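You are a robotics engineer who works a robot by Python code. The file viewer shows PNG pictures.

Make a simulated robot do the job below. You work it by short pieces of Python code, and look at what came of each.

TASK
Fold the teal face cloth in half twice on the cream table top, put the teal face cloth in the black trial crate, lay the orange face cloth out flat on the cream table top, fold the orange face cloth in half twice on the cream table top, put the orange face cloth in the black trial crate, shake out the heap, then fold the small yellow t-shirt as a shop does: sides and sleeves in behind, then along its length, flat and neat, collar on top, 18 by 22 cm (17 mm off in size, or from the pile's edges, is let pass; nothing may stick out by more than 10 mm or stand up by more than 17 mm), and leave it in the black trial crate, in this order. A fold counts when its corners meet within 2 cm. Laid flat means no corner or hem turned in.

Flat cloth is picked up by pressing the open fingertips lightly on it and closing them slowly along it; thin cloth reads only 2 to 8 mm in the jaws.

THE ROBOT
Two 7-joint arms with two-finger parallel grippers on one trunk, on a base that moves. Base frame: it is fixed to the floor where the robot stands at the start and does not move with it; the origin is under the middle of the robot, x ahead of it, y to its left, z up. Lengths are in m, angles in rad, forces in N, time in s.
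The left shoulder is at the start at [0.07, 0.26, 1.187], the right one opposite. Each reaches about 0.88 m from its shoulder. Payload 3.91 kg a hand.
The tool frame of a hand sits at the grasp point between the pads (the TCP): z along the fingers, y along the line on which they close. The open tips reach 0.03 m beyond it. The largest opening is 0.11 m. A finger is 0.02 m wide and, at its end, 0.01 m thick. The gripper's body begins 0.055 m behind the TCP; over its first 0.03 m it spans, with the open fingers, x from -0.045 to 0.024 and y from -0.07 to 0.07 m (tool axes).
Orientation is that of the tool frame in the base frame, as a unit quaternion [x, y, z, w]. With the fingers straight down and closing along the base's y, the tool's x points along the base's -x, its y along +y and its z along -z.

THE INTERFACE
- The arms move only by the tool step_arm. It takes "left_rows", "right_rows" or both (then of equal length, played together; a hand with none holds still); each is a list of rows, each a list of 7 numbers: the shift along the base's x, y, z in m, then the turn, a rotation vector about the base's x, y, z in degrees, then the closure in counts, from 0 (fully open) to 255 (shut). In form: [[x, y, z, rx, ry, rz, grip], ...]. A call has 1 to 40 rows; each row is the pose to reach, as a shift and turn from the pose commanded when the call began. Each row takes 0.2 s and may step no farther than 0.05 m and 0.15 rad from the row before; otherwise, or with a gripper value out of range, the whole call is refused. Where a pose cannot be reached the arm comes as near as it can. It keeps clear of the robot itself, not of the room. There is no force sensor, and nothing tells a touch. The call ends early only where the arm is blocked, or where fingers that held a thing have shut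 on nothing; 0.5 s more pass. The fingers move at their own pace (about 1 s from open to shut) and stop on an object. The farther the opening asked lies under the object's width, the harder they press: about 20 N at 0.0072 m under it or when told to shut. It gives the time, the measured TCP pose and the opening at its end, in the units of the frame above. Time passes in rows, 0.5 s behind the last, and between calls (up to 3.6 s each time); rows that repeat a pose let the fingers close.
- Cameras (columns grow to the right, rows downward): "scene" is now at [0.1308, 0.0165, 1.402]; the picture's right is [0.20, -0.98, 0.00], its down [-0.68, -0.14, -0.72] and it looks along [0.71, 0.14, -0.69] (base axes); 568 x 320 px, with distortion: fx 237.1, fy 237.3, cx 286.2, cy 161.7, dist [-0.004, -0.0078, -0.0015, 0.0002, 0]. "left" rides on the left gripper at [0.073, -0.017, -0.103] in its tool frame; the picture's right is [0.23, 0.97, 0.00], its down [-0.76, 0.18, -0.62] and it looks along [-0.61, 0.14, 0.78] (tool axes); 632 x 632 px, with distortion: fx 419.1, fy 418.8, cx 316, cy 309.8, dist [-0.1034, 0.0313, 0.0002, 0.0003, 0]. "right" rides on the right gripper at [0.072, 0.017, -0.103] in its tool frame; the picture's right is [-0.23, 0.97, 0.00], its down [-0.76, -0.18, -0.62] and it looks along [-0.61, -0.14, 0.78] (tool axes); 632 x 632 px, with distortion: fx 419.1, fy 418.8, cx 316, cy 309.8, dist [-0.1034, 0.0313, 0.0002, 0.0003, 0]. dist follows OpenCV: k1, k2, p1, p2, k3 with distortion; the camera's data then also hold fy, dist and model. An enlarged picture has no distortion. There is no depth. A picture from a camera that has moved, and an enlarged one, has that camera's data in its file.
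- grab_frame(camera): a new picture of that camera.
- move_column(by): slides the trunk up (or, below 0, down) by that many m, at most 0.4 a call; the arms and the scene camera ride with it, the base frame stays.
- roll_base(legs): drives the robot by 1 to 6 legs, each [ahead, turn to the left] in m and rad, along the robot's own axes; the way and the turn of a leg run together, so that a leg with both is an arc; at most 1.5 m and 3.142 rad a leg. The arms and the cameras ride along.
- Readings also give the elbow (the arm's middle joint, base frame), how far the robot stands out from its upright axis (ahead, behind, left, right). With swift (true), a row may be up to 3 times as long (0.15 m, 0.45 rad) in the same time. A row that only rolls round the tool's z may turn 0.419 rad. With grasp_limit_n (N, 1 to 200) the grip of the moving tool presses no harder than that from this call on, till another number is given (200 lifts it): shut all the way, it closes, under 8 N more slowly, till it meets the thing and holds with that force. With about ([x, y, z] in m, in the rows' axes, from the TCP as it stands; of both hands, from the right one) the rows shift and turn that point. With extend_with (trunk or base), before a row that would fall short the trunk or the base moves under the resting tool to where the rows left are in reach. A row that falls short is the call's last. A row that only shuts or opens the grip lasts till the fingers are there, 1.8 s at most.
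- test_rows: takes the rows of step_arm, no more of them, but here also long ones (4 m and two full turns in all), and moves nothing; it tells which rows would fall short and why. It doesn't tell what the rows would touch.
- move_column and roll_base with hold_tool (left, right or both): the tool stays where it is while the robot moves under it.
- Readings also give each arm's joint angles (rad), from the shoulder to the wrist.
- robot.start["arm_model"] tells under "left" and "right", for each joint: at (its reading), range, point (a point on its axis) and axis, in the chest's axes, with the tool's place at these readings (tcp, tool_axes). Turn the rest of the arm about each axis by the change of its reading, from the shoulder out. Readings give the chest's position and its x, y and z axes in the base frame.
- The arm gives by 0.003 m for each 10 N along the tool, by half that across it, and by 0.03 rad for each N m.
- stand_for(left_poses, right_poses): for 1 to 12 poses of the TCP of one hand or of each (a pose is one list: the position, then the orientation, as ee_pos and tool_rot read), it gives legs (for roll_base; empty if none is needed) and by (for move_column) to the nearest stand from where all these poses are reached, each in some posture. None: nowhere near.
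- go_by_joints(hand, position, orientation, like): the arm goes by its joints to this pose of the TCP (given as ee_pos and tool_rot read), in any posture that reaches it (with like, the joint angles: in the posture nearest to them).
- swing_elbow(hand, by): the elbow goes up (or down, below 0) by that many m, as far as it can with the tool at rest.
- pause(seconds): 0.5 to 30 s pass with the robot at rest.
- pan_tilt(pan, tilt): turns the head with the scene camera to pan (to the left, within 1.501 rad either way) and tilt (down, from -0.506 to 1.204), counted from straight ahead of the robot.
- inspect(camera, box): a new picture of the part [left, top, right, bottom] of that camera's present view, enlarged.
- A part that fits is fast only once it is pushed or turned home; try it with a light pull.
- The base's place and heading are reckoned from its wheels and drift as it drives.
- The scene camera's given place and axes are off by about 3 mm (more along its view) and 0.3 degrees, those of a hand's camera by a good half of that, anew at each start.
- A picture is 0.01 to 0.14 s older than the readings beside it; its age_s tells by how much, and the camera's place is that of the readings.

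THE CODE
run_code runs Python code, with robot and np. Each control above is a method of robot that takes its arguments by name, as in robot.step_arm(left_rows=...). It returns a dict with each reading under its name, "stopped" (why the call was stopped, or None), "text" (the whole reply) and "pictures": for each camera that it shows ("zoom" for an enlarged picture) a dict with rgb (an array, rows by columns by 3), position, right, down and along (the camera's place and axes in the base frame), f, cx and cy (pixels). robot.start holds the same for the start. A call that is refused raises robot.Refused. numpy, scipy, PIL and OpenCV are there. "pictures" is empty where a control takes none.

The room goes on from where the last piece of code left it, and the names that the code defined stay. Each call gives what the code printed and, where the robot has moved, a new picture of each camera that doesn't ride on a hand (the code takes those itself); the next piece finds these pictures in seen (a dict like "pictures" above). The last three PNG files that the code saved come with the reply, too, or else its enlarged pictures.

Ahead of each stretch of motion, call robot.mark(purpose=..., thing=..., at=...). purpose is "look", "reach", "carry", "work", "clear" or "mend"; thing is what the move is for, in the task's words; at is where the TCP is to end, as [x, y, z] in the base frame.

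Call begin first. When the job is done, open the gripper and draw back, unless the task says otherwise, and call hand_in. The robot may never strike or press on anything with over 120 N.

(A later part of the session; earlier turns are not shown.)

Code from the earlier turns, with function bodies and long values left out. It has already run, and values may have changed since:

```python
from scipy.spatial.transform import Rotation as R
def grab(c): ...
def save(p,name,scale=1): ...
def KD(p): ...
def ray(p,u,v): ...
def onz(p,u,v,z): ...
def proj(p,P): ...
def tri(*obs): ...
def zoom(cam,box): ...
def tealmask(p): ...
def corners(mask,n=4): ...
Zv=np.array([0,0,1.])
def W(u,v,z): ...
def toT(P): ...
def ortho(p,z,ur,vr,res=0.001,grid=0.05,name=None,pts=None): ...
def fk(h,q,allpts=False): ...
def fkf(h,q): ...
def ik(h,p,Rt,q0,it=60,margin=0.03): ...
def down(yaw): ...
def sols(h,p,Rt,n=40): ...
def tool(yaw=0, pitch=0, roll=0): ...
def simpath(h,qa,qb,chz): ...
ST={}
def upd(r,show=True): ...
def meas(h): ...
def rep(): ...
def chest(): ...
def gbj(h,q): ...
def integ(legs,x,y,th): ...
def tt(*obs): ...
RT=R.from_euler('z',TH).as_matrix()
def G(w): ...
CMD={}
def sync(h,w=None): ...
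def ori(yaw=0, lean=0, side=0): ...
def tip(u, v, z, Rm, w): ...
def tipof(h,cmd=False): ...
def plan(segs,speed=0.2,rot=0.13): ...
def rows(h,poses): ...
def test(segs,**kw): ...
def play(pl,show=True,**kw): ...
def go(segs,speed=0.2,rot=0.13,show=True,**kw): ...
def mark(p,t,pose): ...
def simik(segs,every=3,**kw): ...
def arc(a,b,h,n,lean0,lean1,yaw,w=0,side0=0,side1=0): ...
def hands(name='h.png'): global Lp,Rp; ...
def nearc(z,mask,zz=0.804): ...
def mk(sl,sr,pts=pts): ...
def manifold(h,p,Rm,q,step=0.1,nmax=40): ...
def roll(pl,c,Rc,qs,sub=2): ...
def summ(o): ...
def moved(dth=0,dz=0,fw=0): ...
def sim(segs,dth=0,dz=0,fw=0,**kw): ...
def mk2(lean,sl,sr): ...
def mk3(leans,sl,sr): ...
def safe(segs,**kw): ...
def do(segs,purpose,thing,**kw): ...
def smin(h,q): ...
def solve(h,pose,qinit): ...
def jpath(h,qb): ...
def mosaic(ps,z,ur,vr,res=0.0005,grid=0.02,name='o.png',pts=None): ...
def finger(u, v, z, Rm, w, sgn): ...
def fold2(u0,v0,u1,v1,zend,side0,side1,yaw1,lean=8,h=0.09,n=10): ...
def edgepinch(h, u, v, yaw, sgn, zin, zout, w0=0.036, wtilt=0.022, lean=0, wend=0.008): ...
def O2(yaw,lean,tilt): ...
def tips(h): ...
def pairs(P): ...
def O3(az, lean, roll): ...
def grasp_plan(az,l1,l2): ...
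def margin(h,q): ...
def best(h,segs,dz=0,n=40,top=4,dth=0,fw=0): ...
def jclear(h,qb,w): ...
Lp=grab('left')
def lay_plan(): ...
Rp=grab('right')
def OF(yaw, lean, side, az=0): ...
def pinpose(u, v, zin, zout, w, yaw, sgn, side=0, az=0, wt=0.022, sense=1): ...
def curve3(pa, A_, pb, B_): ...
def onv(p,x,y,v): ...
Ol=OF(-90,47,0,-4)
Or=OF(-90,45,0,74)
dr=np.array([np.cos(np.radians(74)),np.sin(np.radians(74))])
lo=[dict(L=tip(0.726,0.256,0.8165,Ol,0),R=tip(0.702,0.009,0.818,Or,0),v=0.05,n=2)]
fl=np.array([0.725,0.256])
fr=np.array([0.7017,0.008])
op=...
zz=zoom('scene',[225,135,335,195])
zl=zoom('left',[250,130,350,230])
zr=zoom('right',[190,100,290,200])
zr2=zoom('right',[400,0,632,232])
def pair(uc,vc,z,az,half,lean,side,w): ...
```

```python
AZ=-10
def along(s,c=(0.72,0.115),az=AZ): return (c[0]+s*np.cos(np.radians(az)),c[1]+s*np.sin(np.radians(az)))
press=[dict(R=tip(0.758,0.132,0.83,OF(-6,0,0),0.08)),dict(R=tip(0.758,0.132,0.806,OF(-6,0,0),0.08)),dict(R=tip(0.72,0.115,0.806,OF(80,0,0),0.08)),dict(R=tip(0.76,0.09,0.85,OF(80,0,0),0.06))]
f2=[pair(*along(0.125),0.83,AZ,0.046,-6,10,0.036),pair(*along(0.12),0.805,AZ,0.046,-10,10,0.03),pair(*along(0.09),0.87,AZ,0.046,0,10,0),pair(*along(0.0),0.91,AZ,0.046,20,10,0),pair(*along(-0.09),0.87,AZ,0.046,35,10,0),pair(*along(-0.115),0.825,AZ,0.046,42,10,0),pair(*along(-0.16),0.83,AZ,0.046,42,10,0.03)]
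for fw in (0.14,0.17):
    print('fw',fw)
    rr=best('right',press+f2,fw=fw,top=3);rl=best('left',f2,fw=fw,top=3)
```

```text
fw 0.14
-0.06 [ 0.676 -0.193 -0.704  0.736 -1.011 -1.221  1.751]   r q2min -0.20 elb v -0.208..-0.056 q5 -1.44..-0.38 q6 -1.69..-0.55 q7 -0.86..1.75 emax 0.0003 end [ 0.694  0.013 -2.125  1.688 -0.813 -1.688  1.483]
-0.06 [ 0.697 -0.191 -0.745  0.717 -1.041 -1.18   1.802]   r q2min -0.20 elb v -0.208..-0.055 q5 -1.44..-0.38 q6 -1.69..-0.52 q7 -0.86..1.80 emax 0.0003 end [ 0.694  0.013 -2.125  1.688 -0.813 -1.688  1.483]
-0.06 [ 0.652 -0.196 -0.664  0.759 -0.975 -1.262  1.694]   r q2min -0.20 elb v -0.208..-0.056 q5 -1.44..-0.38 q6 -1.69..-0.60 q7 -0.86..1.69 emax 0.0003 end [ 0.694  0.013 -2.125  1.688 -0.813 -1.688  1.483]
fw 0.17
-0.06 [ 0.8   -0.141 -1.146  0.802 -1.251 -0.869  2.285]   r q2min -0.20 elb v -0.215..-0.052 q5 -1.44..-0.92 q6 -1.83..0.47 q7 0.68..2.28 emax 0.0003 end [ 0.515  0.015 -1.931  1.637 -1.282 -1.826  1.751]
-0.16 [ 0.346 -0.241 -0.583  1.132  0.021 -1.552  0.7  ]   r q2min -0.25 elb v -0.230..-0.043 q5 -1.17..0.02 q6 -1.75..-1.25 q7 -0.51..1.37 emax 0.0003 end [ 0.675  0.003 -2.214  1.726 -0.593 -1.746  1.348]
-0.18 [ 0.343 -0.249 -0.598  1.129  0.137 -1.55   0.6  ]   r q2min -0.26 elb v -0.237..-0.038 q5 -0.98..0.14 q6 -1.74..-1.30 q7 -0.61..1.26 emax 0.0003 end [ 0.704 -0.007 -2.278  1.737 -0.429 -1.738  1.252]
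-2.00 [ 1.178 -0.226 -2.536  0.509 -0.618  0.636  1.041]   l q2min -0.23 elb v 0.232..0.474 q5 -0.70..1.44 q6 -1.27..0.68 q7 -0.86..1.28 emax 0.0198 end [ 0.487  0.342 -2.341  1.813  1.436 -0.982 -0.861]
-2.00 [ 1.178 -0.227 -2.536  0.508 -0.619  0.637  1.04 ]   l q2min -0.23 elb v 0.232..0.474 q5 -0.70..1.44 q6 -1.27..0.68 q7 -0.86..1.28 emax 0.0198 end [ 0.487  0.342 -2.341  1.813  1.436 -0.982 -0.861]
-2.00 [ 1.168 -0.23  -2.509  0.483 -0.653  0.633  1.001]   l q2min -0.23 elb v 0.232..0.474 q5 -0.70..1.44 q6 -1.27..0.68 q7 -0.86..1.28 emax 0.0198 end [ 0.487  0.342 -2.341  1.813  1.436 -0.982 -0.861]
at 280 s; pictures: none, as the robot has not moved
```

```python
def ikdown(h,pose,fw=0,dz=0,dth=0,q3=0.0):
    # the solution whose upper-arm roll is nearest q3 with q2>-0.14
    c,Rc=chest();c=c+[0,0,dz]+fw*Rc[:,0];Rc=R.from_euler('z',dth).as_matrix()@Rc
    out=[]
    for s3 in np.linspace(-1.2,0.8,11):
        for s7 in (-2,-1,0,1,2):
            q,e,pts=ik(h,Rc.T@(pose[0]-c),Rc.T@pose[1],[0.3,0.0,s3,1.2,0,-0.8,s7])
            if e<5e-4: out.append((abs(q[2]-q3)*0.5+abs(q[4])*0.5+10*max(0,-0.13-q[1]),q,toT(c+Rc@pts[3])))
    out.sort(key=lambda x:x[0]);return out[0][1:] if out else (None,None)
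def simq(h,q,segs,fw=0,dz=0,dth=0,start=None,verbose=0,**kw):
    c,Rc=chest();c=c+[0,0,dz]+fw*Rc[:,0];Rc=R.from_euler('z',dth).as_matrix()@Rc
    key=h[0].upper();sv=CMD[h];CMD[h]=start or segs[0][key]
    pl=plan([{key:s[key]} for s in segs if s.get(key)],**kw);CMD[h]=sv
    o=roll(pl,c,Rc,{h:q});summ(o)
    if verbose:
        for r_ in o[h][::verbose]: print('     ',r_[0],r_[2])
    return o[h][-1][0]
C2=(0.70,0.115)
def along(s): return (C2[0]+s*np.cos(np.radians(AZ)),C2[1]+s*np.sin(np.radians(AZ)))
press=[dict(R=tip(0.758,0.132,0.83,OF(-6,0,0),0.08)),dict(R=tip(0.758,0.132,0.806,OF(-6,0,0),0.08)),dict(R=tip(*C2,0.806,OF(80,0,0),0.08)),dict(R=tip(*C2,0.83,OF(80,0,0),0.06))]
f2=[pair(*along(0.125),0.83,AZ,0.046,-6,10,0.036),pair(*along(0.12),0.805,AZ,0.046,-10,10,0.03),pair(*along(0.095),0.86,AZ,0.046,12,10,0),pair(*along(0.0),0.905,AZ,0.046,35,10,0),pair(*along(-0.09),0.87,AZ,0.046,42,10,0),pair(*along(-0.115),0.825,AZ,0.046,45,10,0),pair(*along(-0.16),0.83,AZ,0.046,45,10,0.03)]
for fw in (0.12,0.14):
    print('fw',fw)
    q,e=ikdown('right',press[0]['R'],fw);print(q,e);simq('right',q,press,fw)
    for h in ('right','left'):
        q,e=ikdown(h,f2[0][h[0].upper()],fw);print(q,e);simq(h,q,f2,fw,verbose=3)
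```

```text
fw 0.12
[ 0.635 -0.226 -0.568  0.734 -0.739 -1.321  1.404] [ 0.545 -0.051  1.142]
   r q2min -0.24 elb v -0.090..-0.046 q5 -1.31..-0.64 q6 -1.32..-1.00 q7 0.61..1.40 emax 0.0002 end [ 0.698 -0.1   -0.947  0.902 -1.307 -1.054  0.711]
[ 0.722 -0.133 -0.174  0.549 -0.711 -1.235 -0.5  ] [ 0.577 -0.097  1.159]
   r q2min -0.19 elb v -0.249..-0.080 q5 -1.05..-0.01 q6 -1.71..-0.97 q7 -0.86..1.01 emax 0.0003 end [ 0.797 -0.056 -2.452  1.707 -0.011 -1.708  1.008]
      [ 0.722 -0.133 -0.174  0.549 -0.711 -1.235 -0.5  ] [ 0.577 -0.097  1.159]
      [ 0.64   0.025 -0.595  0.943 -1.055 -1.055  0.14 ] [ 0.553 -0.145  1.132]
      [ 0.455  0.21  -0.894  1.592 -0.8   -1.268  0.275] [ 0.488 -0.207  1.092]
      [ 0.779  0.301 -1.809  1.847 -0.19  -1.455  0.549] [ 0.56  -0.236  1.151]
      [ 0.877  0.052 -2.33   1.753 -0.036 -1.601  0.915] [ 0.584 -0.15   1.161]
      [ 0.797 -0.056 -2.452  1.707 -0.011 -1.708  1.008] [ 0.559 -0.112  1.14 ]
None None
Traceback (most recent call last):
  File "code161", line 14, in simq
    o=roll(pl,c,Rc,{h:q});summ(o)
  File "code29", line 7, in roll
    q,e,pts=ik(h,Rc.T@(p-c),Rc.T@Rm,q);rec.append((q.copy(),e,toT(c+Rc@pts[3]),pts[3]))
            ~~^^^^^^^^^^^^^^^^^^^^^^^^
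  File "code8", line 18, in ik
    t,Rm,pts,axs=fkf(h,q)
                 ~~~^^^^^
  File "code8", line 9, in fkf
    th=q[i]-m['at'][i];K=KK[h][i]
       ~^^^
IndexError: too many indices for array: array is 0-dimensional, but 1 were indexed
at 280 s; pictures: none, as the robot has not moved
```

```python
AZ=0;C2=(0.697,0.115)
press=[dict(R=tip(0.753,0.088,0.85,OF(-20,0,8),0.07)),dict(R=tip(0.753,0.088,0.83,OF(-6,0,0),0.07)),dict(R=tip(0.753,0.088,0.806,OF(-6,0,0),0.07)),dict(R=tip(0.742,0.112,0.806,OF(90,0,0),0.07)),dict(R=tip(0.742,0.112,0.83,OF(90,0,0),0.06))]
f2=[pair(*along(0.125),0.83,AZ,0.046,-6,10,0.036),pair(*along(0.12),0.805,AZ,0.046,-10,10,0.03),pair(*along(0.10),0.845,AZ,0.046,8,10,0),pair(*along(0.065),0.885,AZ,0.046,28,10,0)]
f3=[pair(*along(-0.065),0.885,AZ,0.046,28,10,0),pair(*along(-0.10),0.86,AZ,0.046,40,10,0),pair(*along(-0.115),0.825,AZ,0.046,45,10,0),pair(*along(-0.16),0.83,AZ,0.046,45,10,0.03)]
fw=0.13
for h in ('right','left'):
    st=[CMD[h][0]+fw*chest()[1][:,0],CMD[h][1],CMD[h][2]]
    q=simq(h,np.array(ST[h+'_joint angles']),(press if h=='right' else [])+f2,fw,start=st,verbose=4)
    simq(h,q,f3,0)
```

```text
r q2min -0.27 elb v -0.276..-0.022 q5 -1.26..-0.52 q6 -0.71..0.68 q7 0.63..2.50 emax 0.0207 end [ 1.359  0.05  -2.367  1.61  -0.519 -0.708  1.377]
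      [ 0.707  0.399 -0.991  1.236 -0.913 -0.38   2.18 ] [ 0.561 -0.276  1.158]
      [ 0.839  0.04  -1.13   0.964 -1.259 -0.685  2.504] [ 0.607 -0.14   1.176]
      [ 0.873 -0.103 -1.301  0.656 -1.126 -0.646  2.174] [ 0.608 -0.084  1.186]
      [ 0.916 -0.126 -1.455  0.652 -1.119 -0.524  1.766] [ 0.614 -0.075  1.196]
      [ 0.957 -0.151 -1.61   0.659 -1.101 -0.403  1.359] [ 0.618 -0.065  1.206]
      [ 0.997 -0.18  -1.768  0.673 -1.071 -0.283  0.957] [ 0.622 -0.055  1.216]
      [ 1.07  -0.208 -1.817  0.376 -1.058  0.072  0.626] [ 0.633 -0.046  1.239]
      [ 1.259 -0.068 -2.354  0.929 -0.594  0.18   1.205] [ 0.668 -0.106  1.284]
      [ 1.359  0.05  -2.367  1.61  -0.519 -0.708  1.377] [ 0.682 -0.151  1.318]
   r q2min -0.01 elb v -0.166..-0.131 q5 -0.52..0.36 q6 -1.31..-0.71 q7 0.60..1.38 emax 0.0003 end [ 1.     0.083 -2.536  1.653  0.361 -1.308  0.604]
   l q2min -0.27 elb v 0.265..0.353 q5 0.06..0.31 q6 -1.44..-1.10 q7 -1.51..-1.44 emax 0.0002 end [ 0.081 -0.09  -0.475  1.654  0.314 -1.238 -1.46 ]
      [ 0.139 -0.018 -0.325  1.513  0.206 -1.099 -1.497] [0.402 0.353 1.05 ]
      [ 0.403 -0.203 -0.154  1.124  0.121 -1.413 -1.481] [0.493 0.287 1.092]
      [ 0.546 -0.273 -0.047  0.803  0.138 -1.408 -1.503] [0.536 0.265 1.125]
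      [ 0.145 -0.156 -0.368  1.542  0.251 -1.316 -1.481] [0.403 0.299 1.056]
   l q2min -0.09 elb v 0.322..0.365 q5 0.32..0.50 q6 -1.24..-0.64 q7 -1.47..-1.41 emax 0.0001 end [-0.207  0.035 -0.692  1.663  0.501 -0.643 -1.468]
at 280 s; pictures: none, as the robot has not moved
```

```python
def pinchseq(h,u,v,zin,zout,yaw,side,az,sense,w0=0.038,wt=0.024,wend=0.010):
    # sense=-1: the pinning finger is the nearer one (far edge); +1: it is the farther one (near edge)
    d=RT@np.array([np.cos(np.radians(az)),np.sin(np.radians(az)),0])
    sgn=int(np.sign(OF(yaw,0,side,az)[:,1]@d)*sense)
    ws=np.arange(w0,wend-1e-6,-0.007).tolist()
    ps=[pinpose(u,v,zin,zout,w,yaw,sgn,side,az,wt,sense) for w in ws]
    last=list(ps[-1]);last[2]=0
    return ps+[last]
def lift(p,dz): return [p[0]+dz*Zv,p[1],p[2]]
PL_=pinchseq('left',0.803,0.161,0.808,0.8035,-90,-9,0,-1);PR_=pinchseq('right',0.803,0.069,0.808,0.8035,90,9,0,-1)
f2=[dict(L=lift(PL_[0],0.02),R=lift(PR_[0],0.02))]+[dict(L=a_,R=b_) for a_,b_ in zip(PL_,PR_)]+[pair(*along(0.10),0.845,AZ,0.046,8,9,0),pair(*along(0.065),0.885,AZ,0.046,28,9,0)]
for fw in (0.14,0.155):
  for h in ('right','left'):
    q,e=ikdown(h,f2[0][h[0].upper()],fw);print(fw,q,e)
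    if q is None: continue
    q=simq(h,q,f2,fw);simq(h,q,f3,fw-0.13)
  q,e=ikdown('right',press[1]['R'],fw);print('press',q,e);q=simq('right',q,press[1:]+f2,fw,verbose=4);simq('right',q,f3,fw-0.13)
```

```text
0.14 [ 0.794 -0.169 -0.275  0.388 -0.726 -1.166 -0.586] [ 0.613 -0.081  1.181]
   r q2min -0.25 elb v -0.239..-0.058 q5 -1.12..-0.24 q6 -1.17..-0.54 q7 -1.11..0.52 emax 0.0003 end [ 0.706  0.307 -1.313  1.613 -0.758 -1.086  0.482]
   r q2min 0.15 elb v -0.257..-0.189 q5 -0.74..0.73 q6 -1.28..-1.06 q7 0.15..0.47 emax 0.0002 end [ 0.882  0.149 -2.464  1.639  0.731 -1.28   0.15 ]
0.14 [ 0.759 -0.13  -0.247  0.471 -0.796 -1.202 -0.535] [0.61  0.311 1.169]
   l q2min -0.18 elb v 0.293..0.452 q5 -1.09..-0.50 q6 -1.20..-1.06 q7 -0.85..0.03 emax 0.0003 end [ 0.432  0.288 -0.947  1.661 -0.6   -1.203 -0.002]
   l q2min 0.29 elb v 0.451..0.487 q5 -0.60..0.98 q6 -1.18..-1.05 q7 -0.41..-0.00 emax 0.0002 end [ 0.637  0.286 -2.141  1.627  0.984 -1.126 -0.408]
press [ 0.545 -0.131 -0.503  0.94  -1.039 -1.393  1.624] [ 0.544 -0.088  1.115]
   r q2min -0.37 elb v -0.092..0.013 q5 -1.25..-0.24 q6 -1.39..0.11 q7 -1.11..1.62 emax 0.1302 end [ 1.047 -0.371 -1.594  0.065 -1.075 -0.225  0.351]
      [ 0.545 -0.131 -0.503  0.94  -1.039 -1.393  1.624] [ 0.544 -0.088  1.115]
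      [ 0.623 -0.107 -0.717  0.808 -1.013 -1.187  1.347] [ 0.564 -0.092  1.13 ]
      [ 0.694 -0.108 -0.881  0.756 -1.086 -1.05   1.006] [ 0.581 -0.088  1.145]
      [ 0.756 -0.117 -1.044  0.723 -1.122 -0.914  0.631] [ 0.594 -0.082  1.159]
      [ 0.847 -0.105 -1.054  0.65  -1.193 -0.772  0.386] [ 0.617 -0.087  1.184]
      [ 0.865 -0.22  -0.206  0.14  -0.452 -1.077 -0.875] [ 0.627 -0.064  1.204]
      [ 0.871 -0.223 -0.177  0.12  -0.454 -1.11  -0.883] [ 0.628 -0.064  1.206]
      [ 1.06  -0.358 -1.859  0.065 -1.11   0.113  0.467] [ 0.633 -0.006  1.25 ]
   r q2min -0.37 elb v 0.014..0.017 q5 -1.08..1.15 q6 -0.19..-0.06 q7 -0.41..0.54 emax 0.1772 end [ 0.131 -0.371 -1.525  0.065  1.147 -0.159 -0.382]
0.155 [ 0.763 -0.141 -0.342  0.47  -0.891 -1.15  -0.396] [ 0.621 -0.09   1.171]
   r q2min -0.20 elb v -0.231..-0.071 q5 -1.12..-0.61 q6 -1.22..-1.03 q7 -0.70..0.11 emax 0.0002 end [ 0.464  0.28  -1.032  1.672 -0.611 -1.216  0.075]
   r q2min 0.20 elb v -0.261..-0.204 q5 -0.61..1.01 q6 -1.22..-1.12 q7 -0.25..0.07 emax 0.0003 end [ 0.74   0.196 -2.351  1.627  1.013 -1.223 -0.248]
0.155 [ 0.668 -0.131 -0.187  0.634 -0.836 -1.306 -0.515] [0.601 0.312 1.145]
   l q2min -0.15 elb v 0.304..0.448 q5 -0.99..-0.48 q6 -1.32..-1.21 q7 -0.65..-0.17 emax 0.0002 end [ 0.342  0.274 -0.888  1.712 -0.484 -1.249 -0.17 ]
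   l q2min 0.28 elb v 0.450..0.487 q5 -0.49..1.09 q6 -1.23..-1.05 q7 -0.54..-0.17 emax 0.0002 end [ 0.578  0.285 -2.116  1.636  1.092 -1.106 -0.541]
press [ 0.327 -0.18  -0.485  1.207 -0.116 -1.579  0.726] [ 0.487 -0.07   1.079]
   r q2min -0.20 elb v -0.228..-0.069 q5 -1.09..-0.11 q6 -1.58..-1.10 q7 -0.69..0.73 emax 0.0003 end [ 0.438  0.272 -1.002  1.675 -0.579 -1.226  0.014]
      [ 0.327 -0.18  -0.485  1.207 -0.116 -1.579  0.726] [ 0.487 -0.07   1.079]
      [ 0.356 -0.171 -0.495  1.097 -0.294 -1.486  0.523] [ 0.496 -0.073  1.082]
      [ 0.393 -0.161 -0.508  1.055 -0.534 -1.46   0.253] [ 0.509 -0.076  1.088]
      [ 0.449 -0.152 -0.553  0.991 -0.758 -1.407 -0.009] [ 0.527 -0.079  1.097]
      [ 0.531 -0.162 -0.41   0.912 -0.966 -1.403 -0.186] [ 0.554 -0.079  1.114]
      [ 0.788 -0.173 -0.309  0.325 -0.712 -1.11  -0.59 ] [ 0.626 -0.079  1.179]
      [ 0.807 -0.179 -0.29   0.275 -0.736 -1.121 -0.579] [ 0.63  -0.077  1.185]
      [ 0.452  0.078 -0.639  1.348 -1.001 -1.202  0.032] [ 0.529 -0.163  1.09 ]
   r q2min 0.21 elb v -0.261..-0.208 q5 -0.58..1.03 q6 -1.20..-1.11 q7 -0.31..0.01 emax 0.0003 end [ 0.711  0.211 -2.306  1.624  1.029 -1.202 -0.308]
at 280 s; pictures: none, as the robot has not moved
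```

```python
def trial(vc,fw,back,side,half=0.046,l1=20,l2=42):
    PL_=pinchseq('left',0.803,vc+half,0.808,0.8035,-90,-side,0,-1);PR_=pinchseq('right',0.803,vc-half,0.808,0.8035,90,side,0,-1)
    f2=[dict(L=lift(PL_[0],0.02),R=lift(PR_[0],0.02))]+[dict(L=a_,R=b_) for a_,b_ in zip(PL_,PR_)]+[pair(0.80,vc,0.845,0,half,5,side,0),pair(0.697+back/2,vc,0.878,0,half,l1,side,0)]
    f3=[pair(0.697-back/2,vc,0.878,0,half,l1,side,0),pair(0.595,vc,0.855,0,half,l2-6,side,0),pair(0.582,vc,0.825,0,half,l2,side,0),pair(0.54,vc,0.83,0,half,l2,side,0.03)]
    print('vc',vc,'fw',fw,'back',back,'side',side)
    for h in ('right','left'):
        q,e=ikdown(h,f2[0][h[0].upper()],fw);print(q,e)
        if q is None: continue
        q=simq(h,q,f2,fw);simq(h,q,f3,fw-back)
trial(0.08,0.15,0.17,7);trial(0.10,0.15,0.17,7);trial(0.10,0.15,0.17,15)
```

```text
vc 0.08 fw 0.15 back 0.17 side 7
[ 0.657 -0.133 -0.157  0.659 -0.731 -1.369 -0.652] [ 0.589 -0.098  1.142]
   r q2min -0.15 elb v -0.168..-0.091 q5 -0.91..-0.61 q6 -1.41..-1.27 q7 -0.77..-0.32 emax 0.0002 end [ 0.294  0.082 -0.482  1.552 -0.779 -1.344 -0.322]
   r q2min 0.08 elb v -0.265..-0.168 q5 -0.78..0.68 q6 -1.34..-1.01 q7 -0.48..-0.28 emax 0.0001 end [ 0.511  0.386 -1.755  1.641  0.677 -1.069 -0.483]
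[ 0.778 -0.191 -0.334  0.424 -0.748 -1.184 -0.486] [0.621 0.285 1.177]
   l q2min -0.26 elb v 0.263..0.395 q5 -1.14..-0.36 q6 -1.18..-0.89 q7 -0.91..0.36 emax 0.0003 end [ 0.58   0.136 -0.933  1.42  -1.015 -1.171  0.358]
   l q2min 0.13 elb v 0.395..0.440 q5 -1.01..0.31 q6 -1.26..-1.15 q7 0.23..0.36 emax 0.0003 end [ 0.807  0.194 -2.113  1.576  0.311 -1.257  0.234]
vc 0.1 fw 0.15 back 0.17 side 7
[ 0.775 -0.13  -0.346  0.459 -0.876 -1.171 -0.417] [ 0.619 -0.094  1.173]
   r q2min -0.19 elb v -0.191..-0.074 q5 -1.17..-0.59 q6 -1.23..-1.04 q7 -0.73..0.15 emax 0.0002 end [ 0.469  0.157 -0.743  1.482 -1.004 -1.225  0.151]
   r q2min 0.16 elb v -0.256..-0.190 q5 -1.00..0.56 q6 -1.22..-1.08 q7 -0.12..0.15 emax 0.0002 end [ 0.71   0.314 -2.023  1.623  0.561 -1.173 -0.12 ]
[ 0.774 -0.147 -0.35   0.453 -0.85  -1.169 -0.408] [0.622 0.301 1.174]
   l q2min -0.21 elb v 0.281..0.401 q5 -1.15..-0.56 q6 -1.23..-1.02 q7 -0.74..0.20 emax 0.0003 end [ 0.49   0.144 -0.788  1.467 -0.992 -1.228  0.201]
   l q2min 0.14 elb v 0.401..0.460 q5 -0.99..0.47 q6 -1.23..-1.12 q7 0.05..0.20 emax 0.0001 end [ 0.763  0.254 -2.085  1.602  0.468 -1.227  0.049]
vc 0.1 fw 0.15 back 0.17 side 15
[ 0.671 -0.132 -0.079  0.598 -0.818 -1.265 -0.633] [ 0.594 -0.1    1.146]
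   r q2min -0.15 elb v -0.158..-0.095 q5 -1.02..-0.66 q6 -1.28..-1.17 q7 -0.79..-0.35 emax 0.0003 end [ 0.268  0.047 -0.382  1.53  -0.858 -1.224 -0.355]
   r q2min 0.05 elb v -0.255..-0.157 q5 -0.86..0.42 q6 -1.22..-0.79 q7 -0.78..-0.35 emax 0.0003 end [ 0.18   0.358 -1.206  1.652  0.422 -0.818 -0.781]
[ 0.698 -0.129 -0.151  0.552 -0.86  -1.198 -0.532] [0.605 0.314 1.153]
   l q2min -0.16 elb v 0.304..0.386 q5 -1.06..-0.67 q6 -1.21..-1.11 q7 -0.73..-0.20 emax 0.0003 end [ 0.314  0.086 -0.497  1.518 -0.86  -1.192 -0.215]
   l q2min 0.08 elb v 0.387..0.472 q5 -0.85..0.52 q6 -1.19..-0.83 q7 -0.66..-0.22 emax 0.0003 end [ 0.298  0.35  -1.408  1.623  0.516 -0.874 -0.658]
at 280 s; pictures: none, as the robot has not moved
```

```python
hov=tip(0.753,0.088,0.84,OF(-6,0,0),0.07)
robot.mark(purpose='reach',thing='teal face cloth',at=hov[0].tolist())
r=robot.roll_base(legs=[[0.15,0]]);upd(r);print(r['stopped']);sync('left');sync('right')
q,e=ikdown('right',hov);print(q,e);jclear('right',q,0.036)
```

```text
l tcpT [0.8158, 0.2691, 0.8832] w 0.0341 elbT [0.402 0.367 1.046] q [0.091, 0.023, -0.344, 1.555, 0.229, -0.986, -1.506]
r tcpT [0.8389, -0.0299, 0.8983] w 0.0366 elbT [ 0.568 -0.295  1.158] q [0.681, 0.449, -0.955, 1.21, -0.843, -0.251, 2.093]
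t 282.2 base [0.2374, 0.16, 0.19] chest [0.2411, 0.1618, 1.4199] out [0.6, 0.28, 0.32, 0.48]
None
[ 0.336 -0.19  -0.497  1.223 -0.005 -1.605  0.629] [ 0.484 -0.067  1.08 ]
  tips [ 0.851 -0.     0.885] [ 0.841 -0.027  0.863] elb [ 0.57  -0.295  1.157]
  tips [0.872 0.025 0.882] [ 0.866 -0.004  0.862] elb [ 0.565 -0.267  1.14 ]
  tips [0.887 0.044 0.879] [0.882 0.013 0.861] elb [ 0.559 -0.239  1.125]
  tips [0.892 0.057 0.875] [0.888 0.025 0.861] elb [ 0.55  -0.21   1.112]
  tips [0.888 0.066 0.869] [0.883 0.032 0.858] elb [ 0.539 -0.182  1.101]
  tips [0.872 0.072 0.86 ] [0.867 0.038 0.853] elb [ 0.527 -0.153  1.092]
  tips [0.844 0.08  0.851] [0.838 0.044 0.847] elb [ 0.514 -0.124  1.085]
  tips [0.804 0.09  0.843] [0.799 0.055 0.842] elb [ 0.499 -0.095  1.082]
  tips [0.755 0.106 0.84 ] [0.751 0.07  0.84 ] elb [ 0.484 -0.067  1.08 ]
at 282 s; pictures: scene
```

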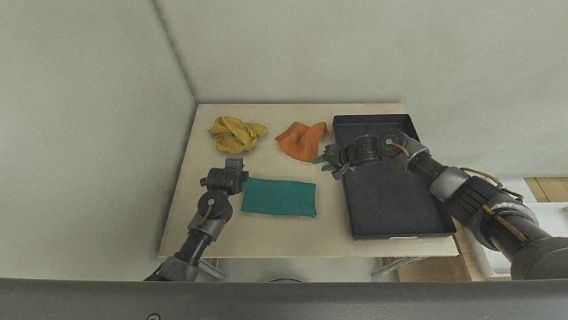

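```python
zz=zoom('scene',[225,165,335,227]);mosaic([zz],0.806,(0.66,0.86),(-0.03,0.30),res=0.0003)
r=gbj('right',q);sync('right');sync('left')
hands()
```

```text
Traceback (most recent call last):
  File "code166", line 2, in <module>
    r=gbj('right',q);sync('right');sync('left')
  File "code13", line 21, in gbj
    return upd(robot.go_by_joints(hand=h,position=p.tolist(),orientation=R.from_matrix(Rw).as_quat().tolist(),like=list(map(float,q))))
               ~~~~~~~~~~~~~~~~~~^^^^^^^^^^^^^^^^^^^^^^^^^^^^^^^^^^^^^^^^^^^^^^^^^^^^^^^^^^^^^^^^^^^^^^^^^^^^^^^^^^^^^^^^^^^^^^^^^^^^^
Refused: it found no way there; nothing moved
at 282 s; pictures: scene, o.png
```

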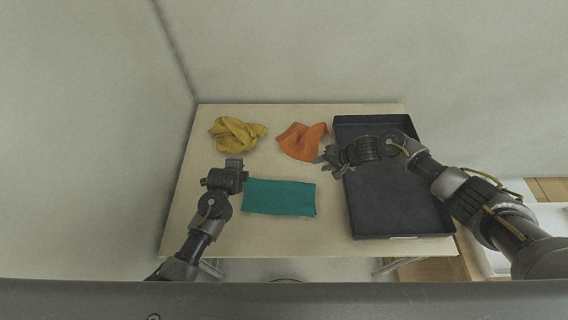

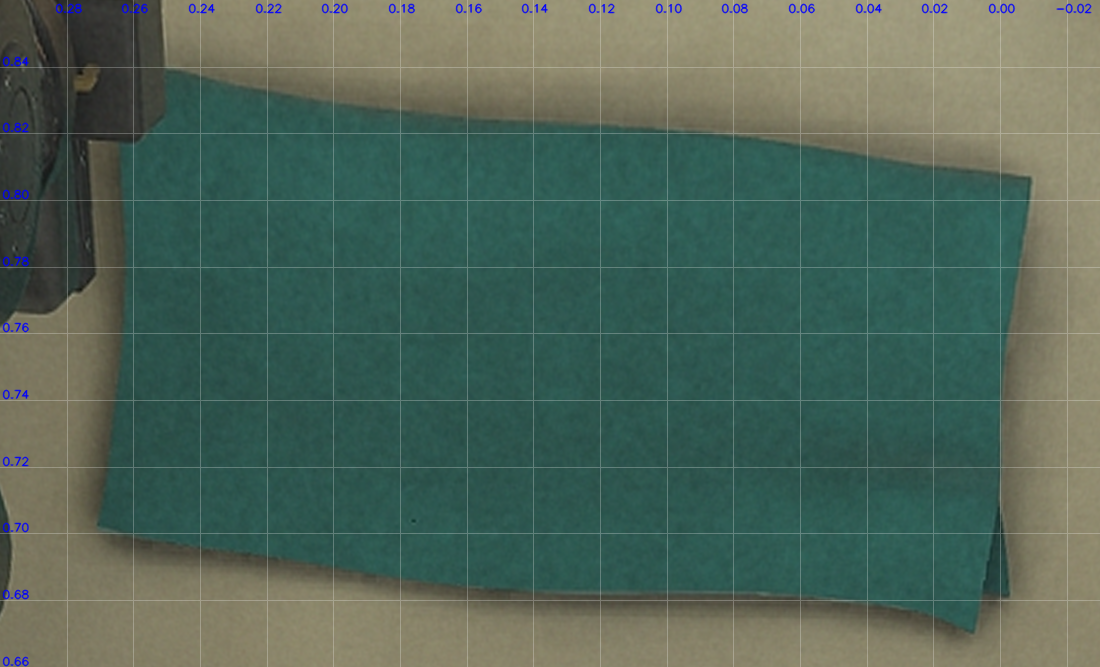

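```python
hov=tip(0.765,0.05,0.86,OF(-10,10,8),0.036)
q,e=ikdown('right',hov);print(q,e)
try:
    r=gbj('right',q);sync('right');sync('left')
except robot.Refused as ex: print(ex)
```

```text
[ 0.202 -0.13  -0.296  1.486 -0.288 -1.507  0.752] [ 0.44  -0.094  1.059]
l tcpT [0.8146, 0.269, 0.884] w 0.0341 elbT [0.402 0.367 1.046] q [0.091, 0.023, -0.344, 1.555, 0.229, -0.986, -1.506]
r tcpT [0.7603, 0.0463, 0.8888] w 0.0366 elbT [ 0.441 -0.093  1.06 ] q [0.209, -0.133, -0.297, 1.475, -0.283, -1.506, 0.75]
t 284.4 base [0.2373, 0.1599, 0.19] chest [0.2392, 0.1614, 1.4198] out [0.59, 0.28, 0.32, 0.32]
at 284 s; pictures: scene
```

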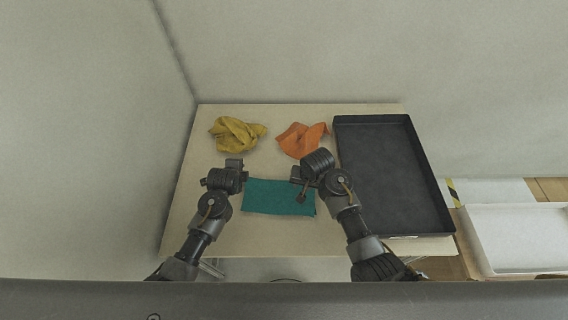

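```python
press=[dict(R=tip(0.748,0.082,0.82,OF(-6,0,0),0.07)),dict(R=tip(0.748,0.082,0.8058,OF(-6,0,0),0.07),v=0.05),
       dict(R=tip(0.748,0.085,0.8058,OF(90.5,0,0),0.07),rot=0.12),dict(R=tip(0.755,0.07,0.84,OF(90.5,0,4),0.06),v=0.12)]
ok=do(press,'work','teal face cloth')
hands()
zz=zoom('scene',[240,160,345,260]);save(zz,'z2.png',2)
```

```text
r q2min -0.17 elb v -0.101..-0.075 q5 -1.21..-0.22 q6 -1.54..-1.32 q7 -0.08..0.81 emax 0.0003 end [ 0.488 -0.112 -0.353  1.048 -1.205 -1.426 -0.023]
21 rows: every row is in reach
l tcpT [0.8144, 0.2691, 0.8842] w 0.0341 elbT [0.402 0.367 1.046] q [0.091, 0.023, -0.344, 1.555, 0.229, -0.986, -1.506]
r tcpT [0.7549, 0.0669, 0.8705] w 0.0605 elbT [ 0.569 -0.121  1.124] q [0.602, -0.038, -0.597, 0.988, -1.344, -1.201, 0.276]
t 289.8 base [0.2373, 0.1599, 0.19] chest [0.2389, 0.1615, 1.4201] out [0.59, 0.28, 0.32, 0.32]
r tip [0.7548, 0.069, 0.8406] err [-0.2 -1.   0.6]
at 290 s; pictures: scene, h.png, z2.png
```

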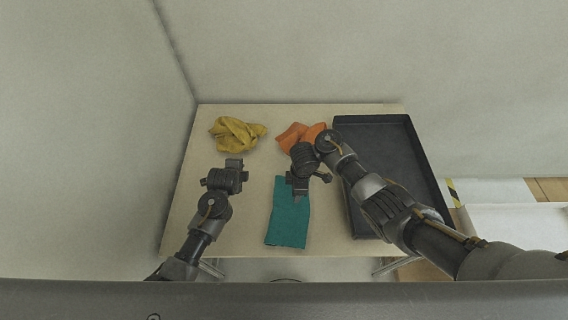

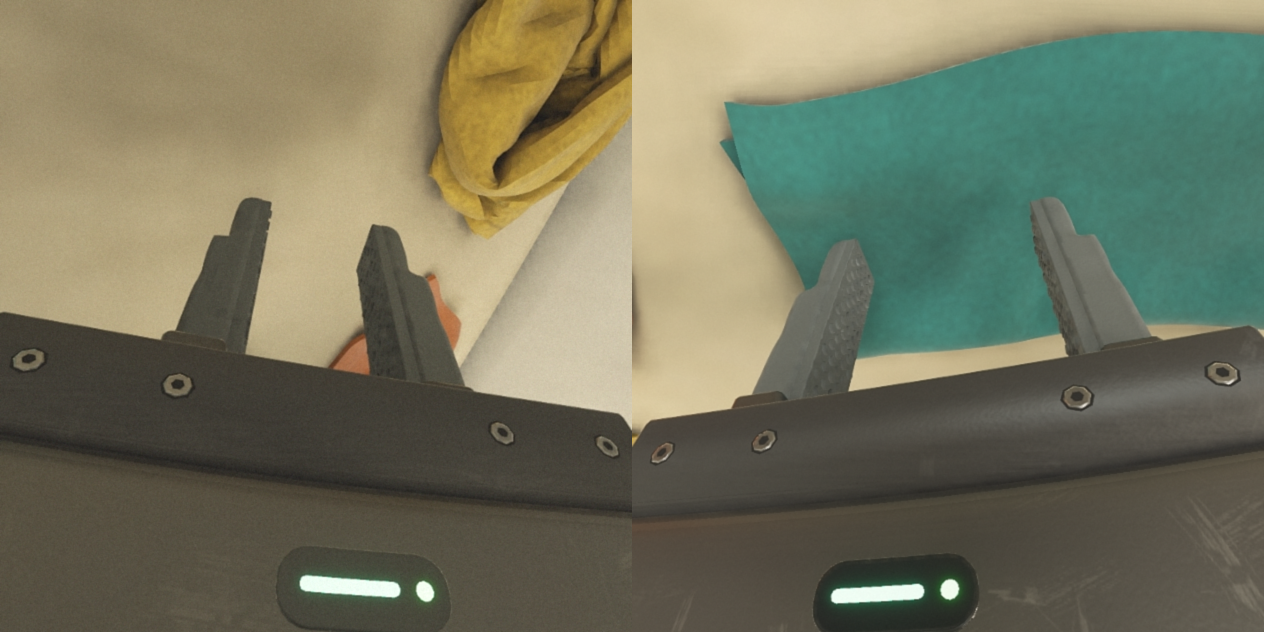

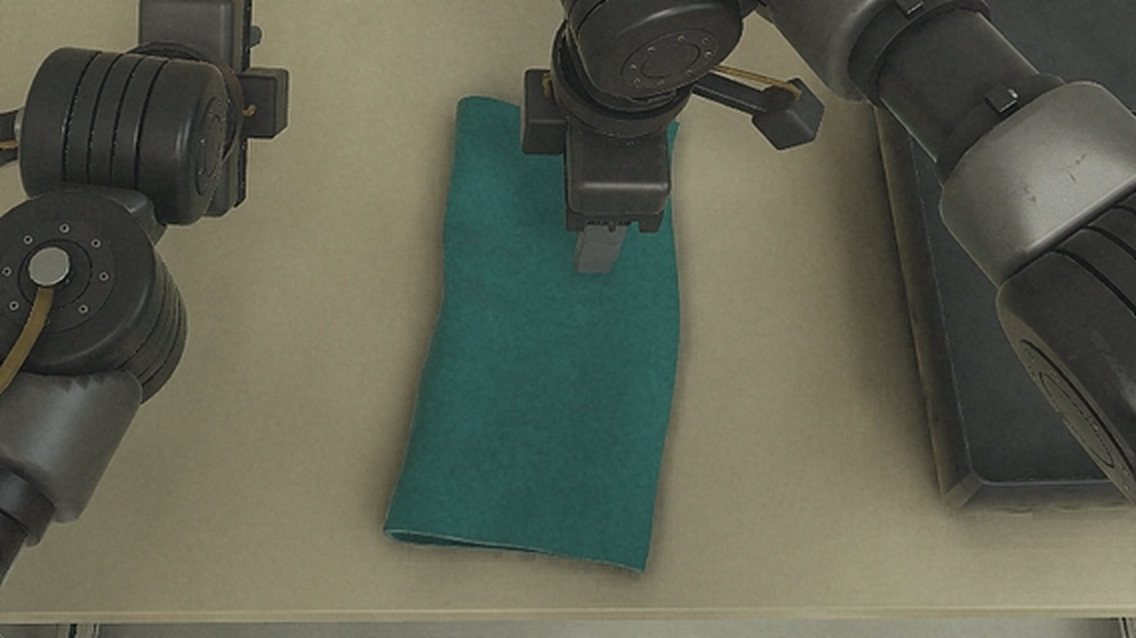

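```python
mosaic([zz,Rp],0.806,(0.54,0.88),(-0.02,0.2),res=0.0004)
print('top corner',toT(onz(Rp,725-632,102,0.805)),'bottom corner',toT(onz(Rp,721-632,142,0.803)))
print('near right',toT(onz(zz,644/2,571/2,0.81)),'near left',toT(onz(zz,384/2,533/2,0.808)),'far left',toT(onz(zz,459/2,99/2,0.81)),'far right',toT(onz(zz,679/2,123/2,0.805)))
```

```text
top corner [0.828 0.012 0.805] bottom corner [0.839 0.026 0.803]
near right [0.562 0.047 0.81 ] near left [0.583 0.181 0.808] far left [0.84  0.145 0.81 ] far right [0.825 0.011 0.805]
at 290 s; pictures: o.png
```

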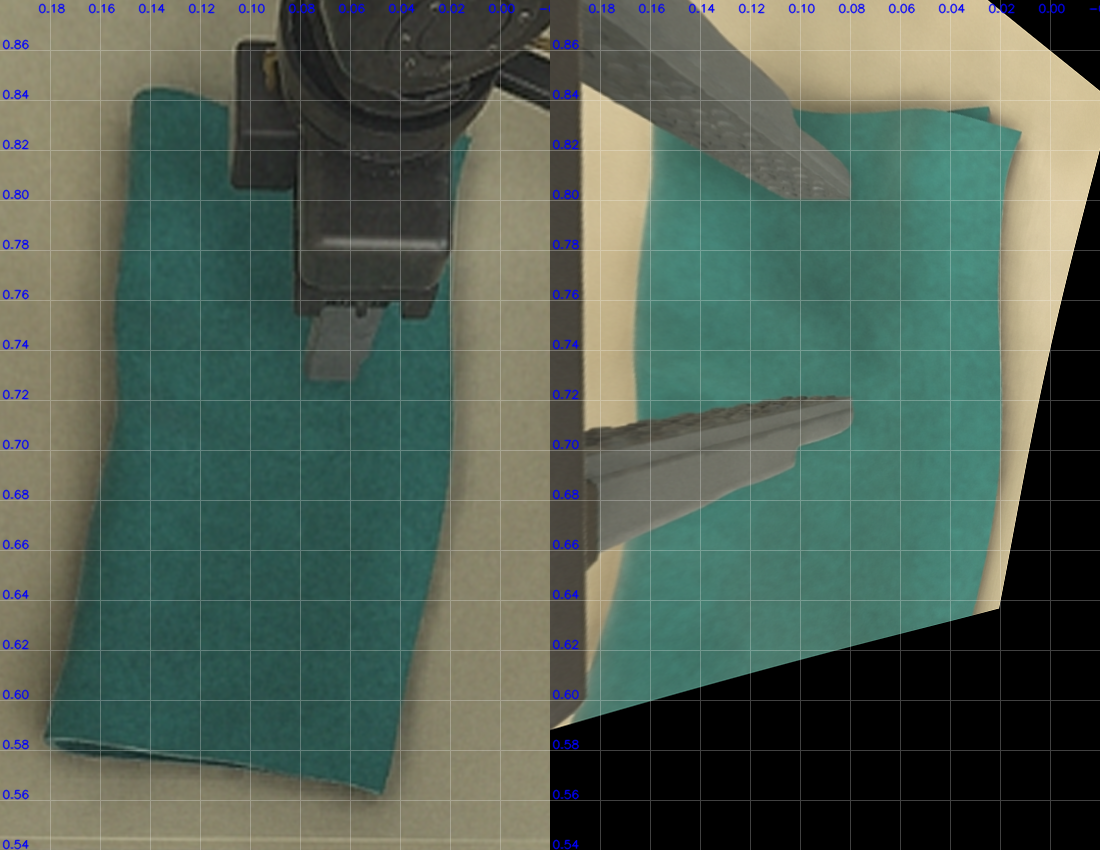

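```python
PL_=pinchseq('left',0.812,0.127,0.808,0.8033,-90,-10,-3,-1);PR_=pinchseq('right',0.809,0.042,0.808,0.8033,90,10,-3,-1)
ap=[dict(R=lift(PR_[0],0.026),L=tip(0.83,0.18,0.85,OF(-90,8,-8,-3),0.038)),dict(L=lift(PL_[0],0.026),R=lift(PR_[0],0.022))]
dn=[dict(L=a_,R=b_) for a_,b_ in zip(PL_,PR_)];dn[0]['v']=0.06
safe(ap+dn)
```

```text
l q2min -0.31 elb v 0.249..0.351 q5 -0.00..0.19 q6 -1.46..-1.10 q7 -1.50..-1.36 emax 0.0041 end [ 0.867 -0.298  0.022  0.11  -0.002 -1.158 -1.362]
   r q2min -0.16 elb v -0.123..-0.087 q5 -1.29..-0.56 q6 -1.15..-0.89 q7 -0.79..0.21 emax 0.0003 end [ 0.896 -0.156 -0.264  0.087 -0.681 -1.017 -0.653]
16 rows: every row is in reach
at 290 s; pictures: scene
```

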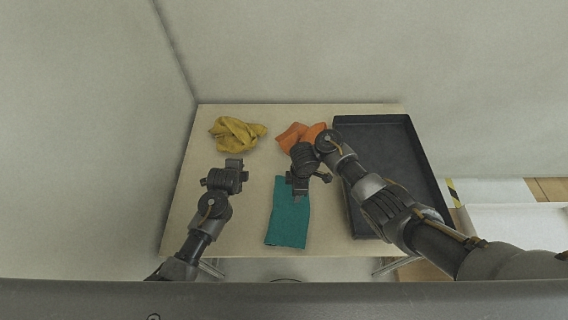

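```python
robot.mark(purpose='reach',thing='teal face cloth',at=PR_[0][0].tolist())
r=robot.roll_base(legs=[[0.03,0]]);upd(r,False);print(r['stopped']);sync('left');sync('right')
if safe(ap+dn): do(ap,'reach','teal face cloth')
hands()
mosaic([Lp,Rp],0.806,(0.76,0.88),(-0.01,0.17),res=0.00025,grid=0.01)
```

```text
None
   l q2min -0.32 elb v 0.247..0.353 q5 0.12..0.21 q6 -1.53..-1.11 q7 -1.50..-1.47 emax 0.0002 end [ 0.544 -0.315 -0.08   0.731  0.128 -1.468 -1.469]
   r q2min -0.09 elb v -0.129..-0.106 q5 -1.32..-1.05 q6 -1.16..-0.92 q7 -0.19..0.24 emax 0.0001 end [ 0.792 -0.069 -0.528  0.404 -1.109 -0.931 -0.111]
16 rows: every row is in reach
   l q2min -0.31 elb v 0.248..0.353 q5 0.14..0.21 q6 -1.53..-1.11 q7 -1.50..-1.47 emax 0.0002 end [ 0.499 -0.309 -0.129  0.897  0.143 -1.52  -1.472]
   r q2min -0.03 elb v -0.129..-0.125 q5 -1.32..-1.20 q6 -1.16..-0.98 q7 0.02..0.24 emax 0.0001 end [ 0.751 -0.028 -0.527  0.611 -1.197 -0.985  0.017]
8 rows: every row is in reach
l tcpT [0.8325, 0.1301, 0.863] w 0.0369 elbT [0.606 0.289 1.135] q [0.613, -0.194, -0.157, 0.726, -0.794, -1.389, -0.579]
r tcpT [0.8287, 0.0351, 0.8585] w 0.0375 elbT [ 0.642 -0.127  1.163] q [0.752, -0.03, -0.527, 0.606, -1.199, -0.984, 0.017]
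t 294.3 base [0.2629, 0.1677, 0.196] chest [0.2686, 0.1668, 1.4204] out [0.62, 0.28, 0.33, 0.32]
l tip [0.8288, 0.1252, 0.8337] err [-2.1 -0.9  2. ]
r tip [0.8253, 0.0405, 0.8292] err [-2.5 -0.5  1.5]
at 294 s; pictures: scene, h.png, o.png
```

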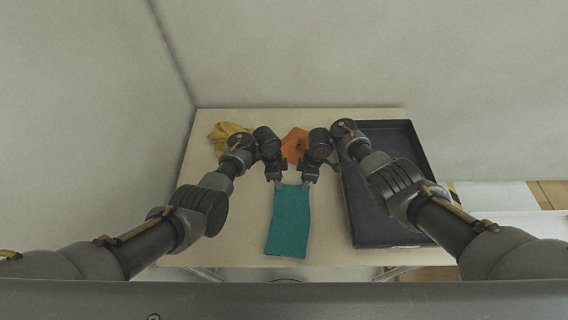

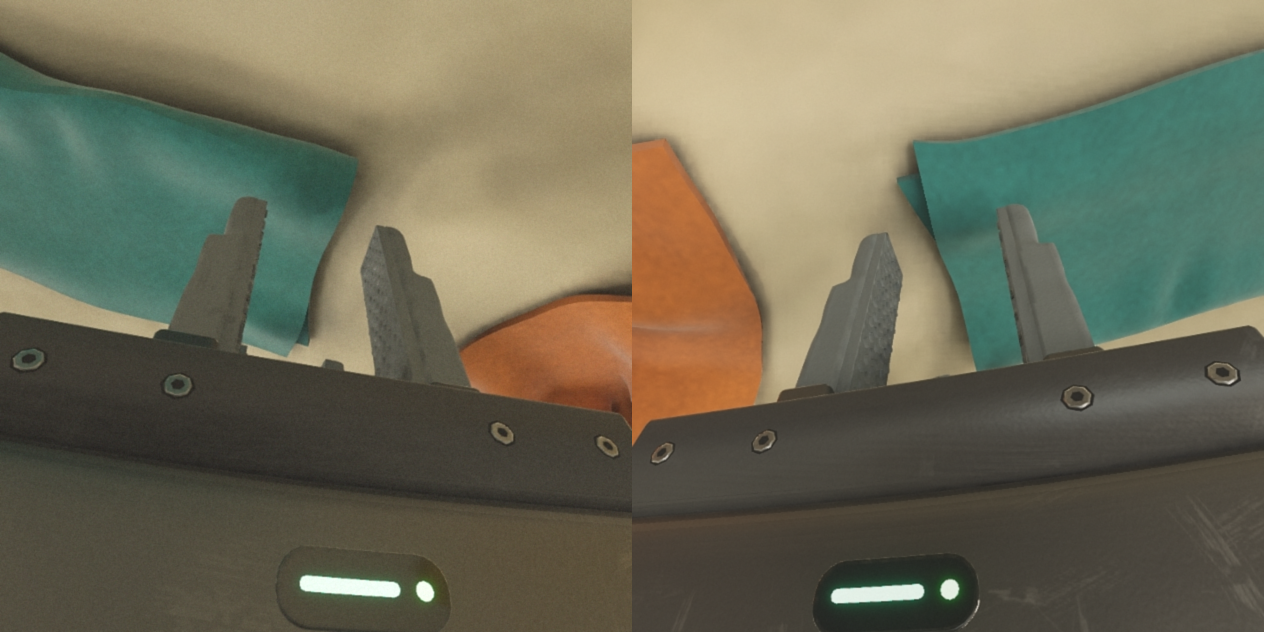

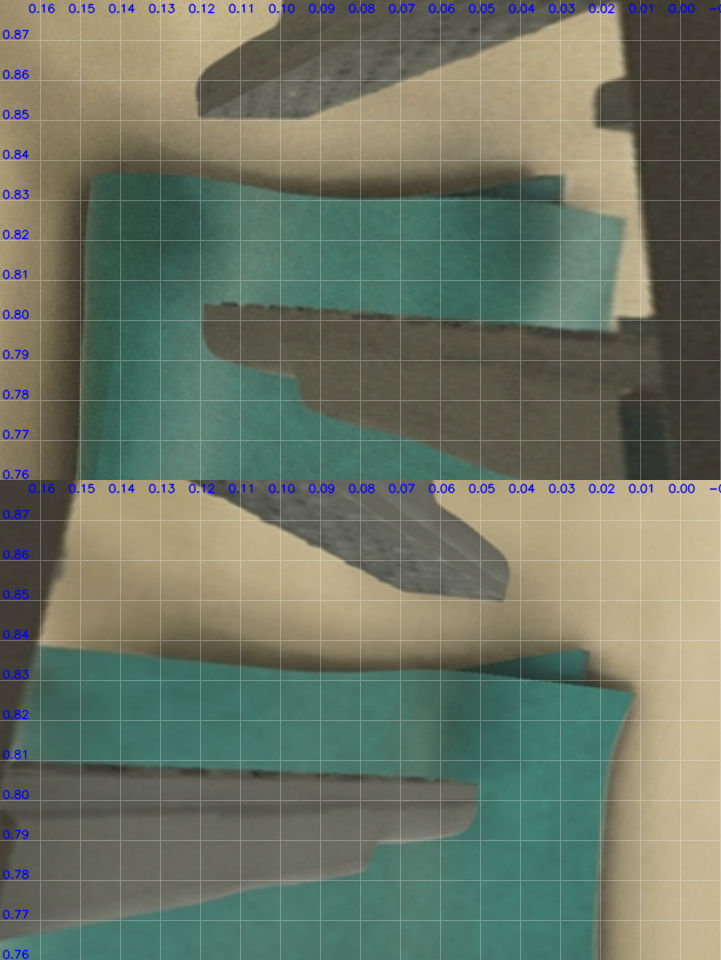

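```python
sync('left');sync('right')
PL_=pinchseq('left',0.809,0.126,0.808,0.8033,-90,-10,-3,-1);PR_=pinchseq('right',0.806,0.041,0.808,0.8033,90,10,-3,-1)
dn=[dict(L=a_,R=b_) for a_,b_ in zip(PL_,PR_)];dn[0]['v']=0.06;dn[-1]['n']=2
do(dn,'reach','teal face cloth')
hands()
zz=zoom('scene',[262,165,327,205]);save(zz,'z2.png',2)
```

```text
l q2min -0.21 elb v 0.283..0.290 q5 -0.76..-0.65 q6 -1.34..-1.25 q7 -0.71..-0.60 emax 0.0002 end [ 0.67  -0.199 -0.181  0.516 -0.703 -1.3   -0.656]
   r q2min -0.09 elb v -0.126..-0.106 q5 -1.15..-1.04 q6 -0.96..-0.92 q7 -0.20..-0.02 emax 0.0001 end [ 0.793 -0.07  -0.529  0.394 -1.103 -0.926 -0.12 ]
9 rows: every row is in reach
l tcpT [0.8201, 0.1309, 0.8374] w 0.0068 elbT [0.623 0.286 1.151] q [0.675, -0.199, -0.175, 0.504, -0.703, -1.299, -0.661]
r tcpT [0.8162, 0.0358, 0.8381] w 0.0056 elbT [ 0.65  -0.113  1.175] q [0.791, -0.066, -0.525, 0.405, -1.112, -0.929, -0.112]
t 301.7 base [0.2629, 0.1677, 0.196] chest [0.2672, 0.1671, 1.4204] out [0.62, 0.28, 0.33, 0.32]
l tip [0.814, 0.1259, 0.8085] err [0.1 0.2 1.4]
r tip [0.8107, 0.0414, 0.8091] err [-0.2  0.7  2.1]
at 302 s; pictures: scene, h.png, z2.png
```

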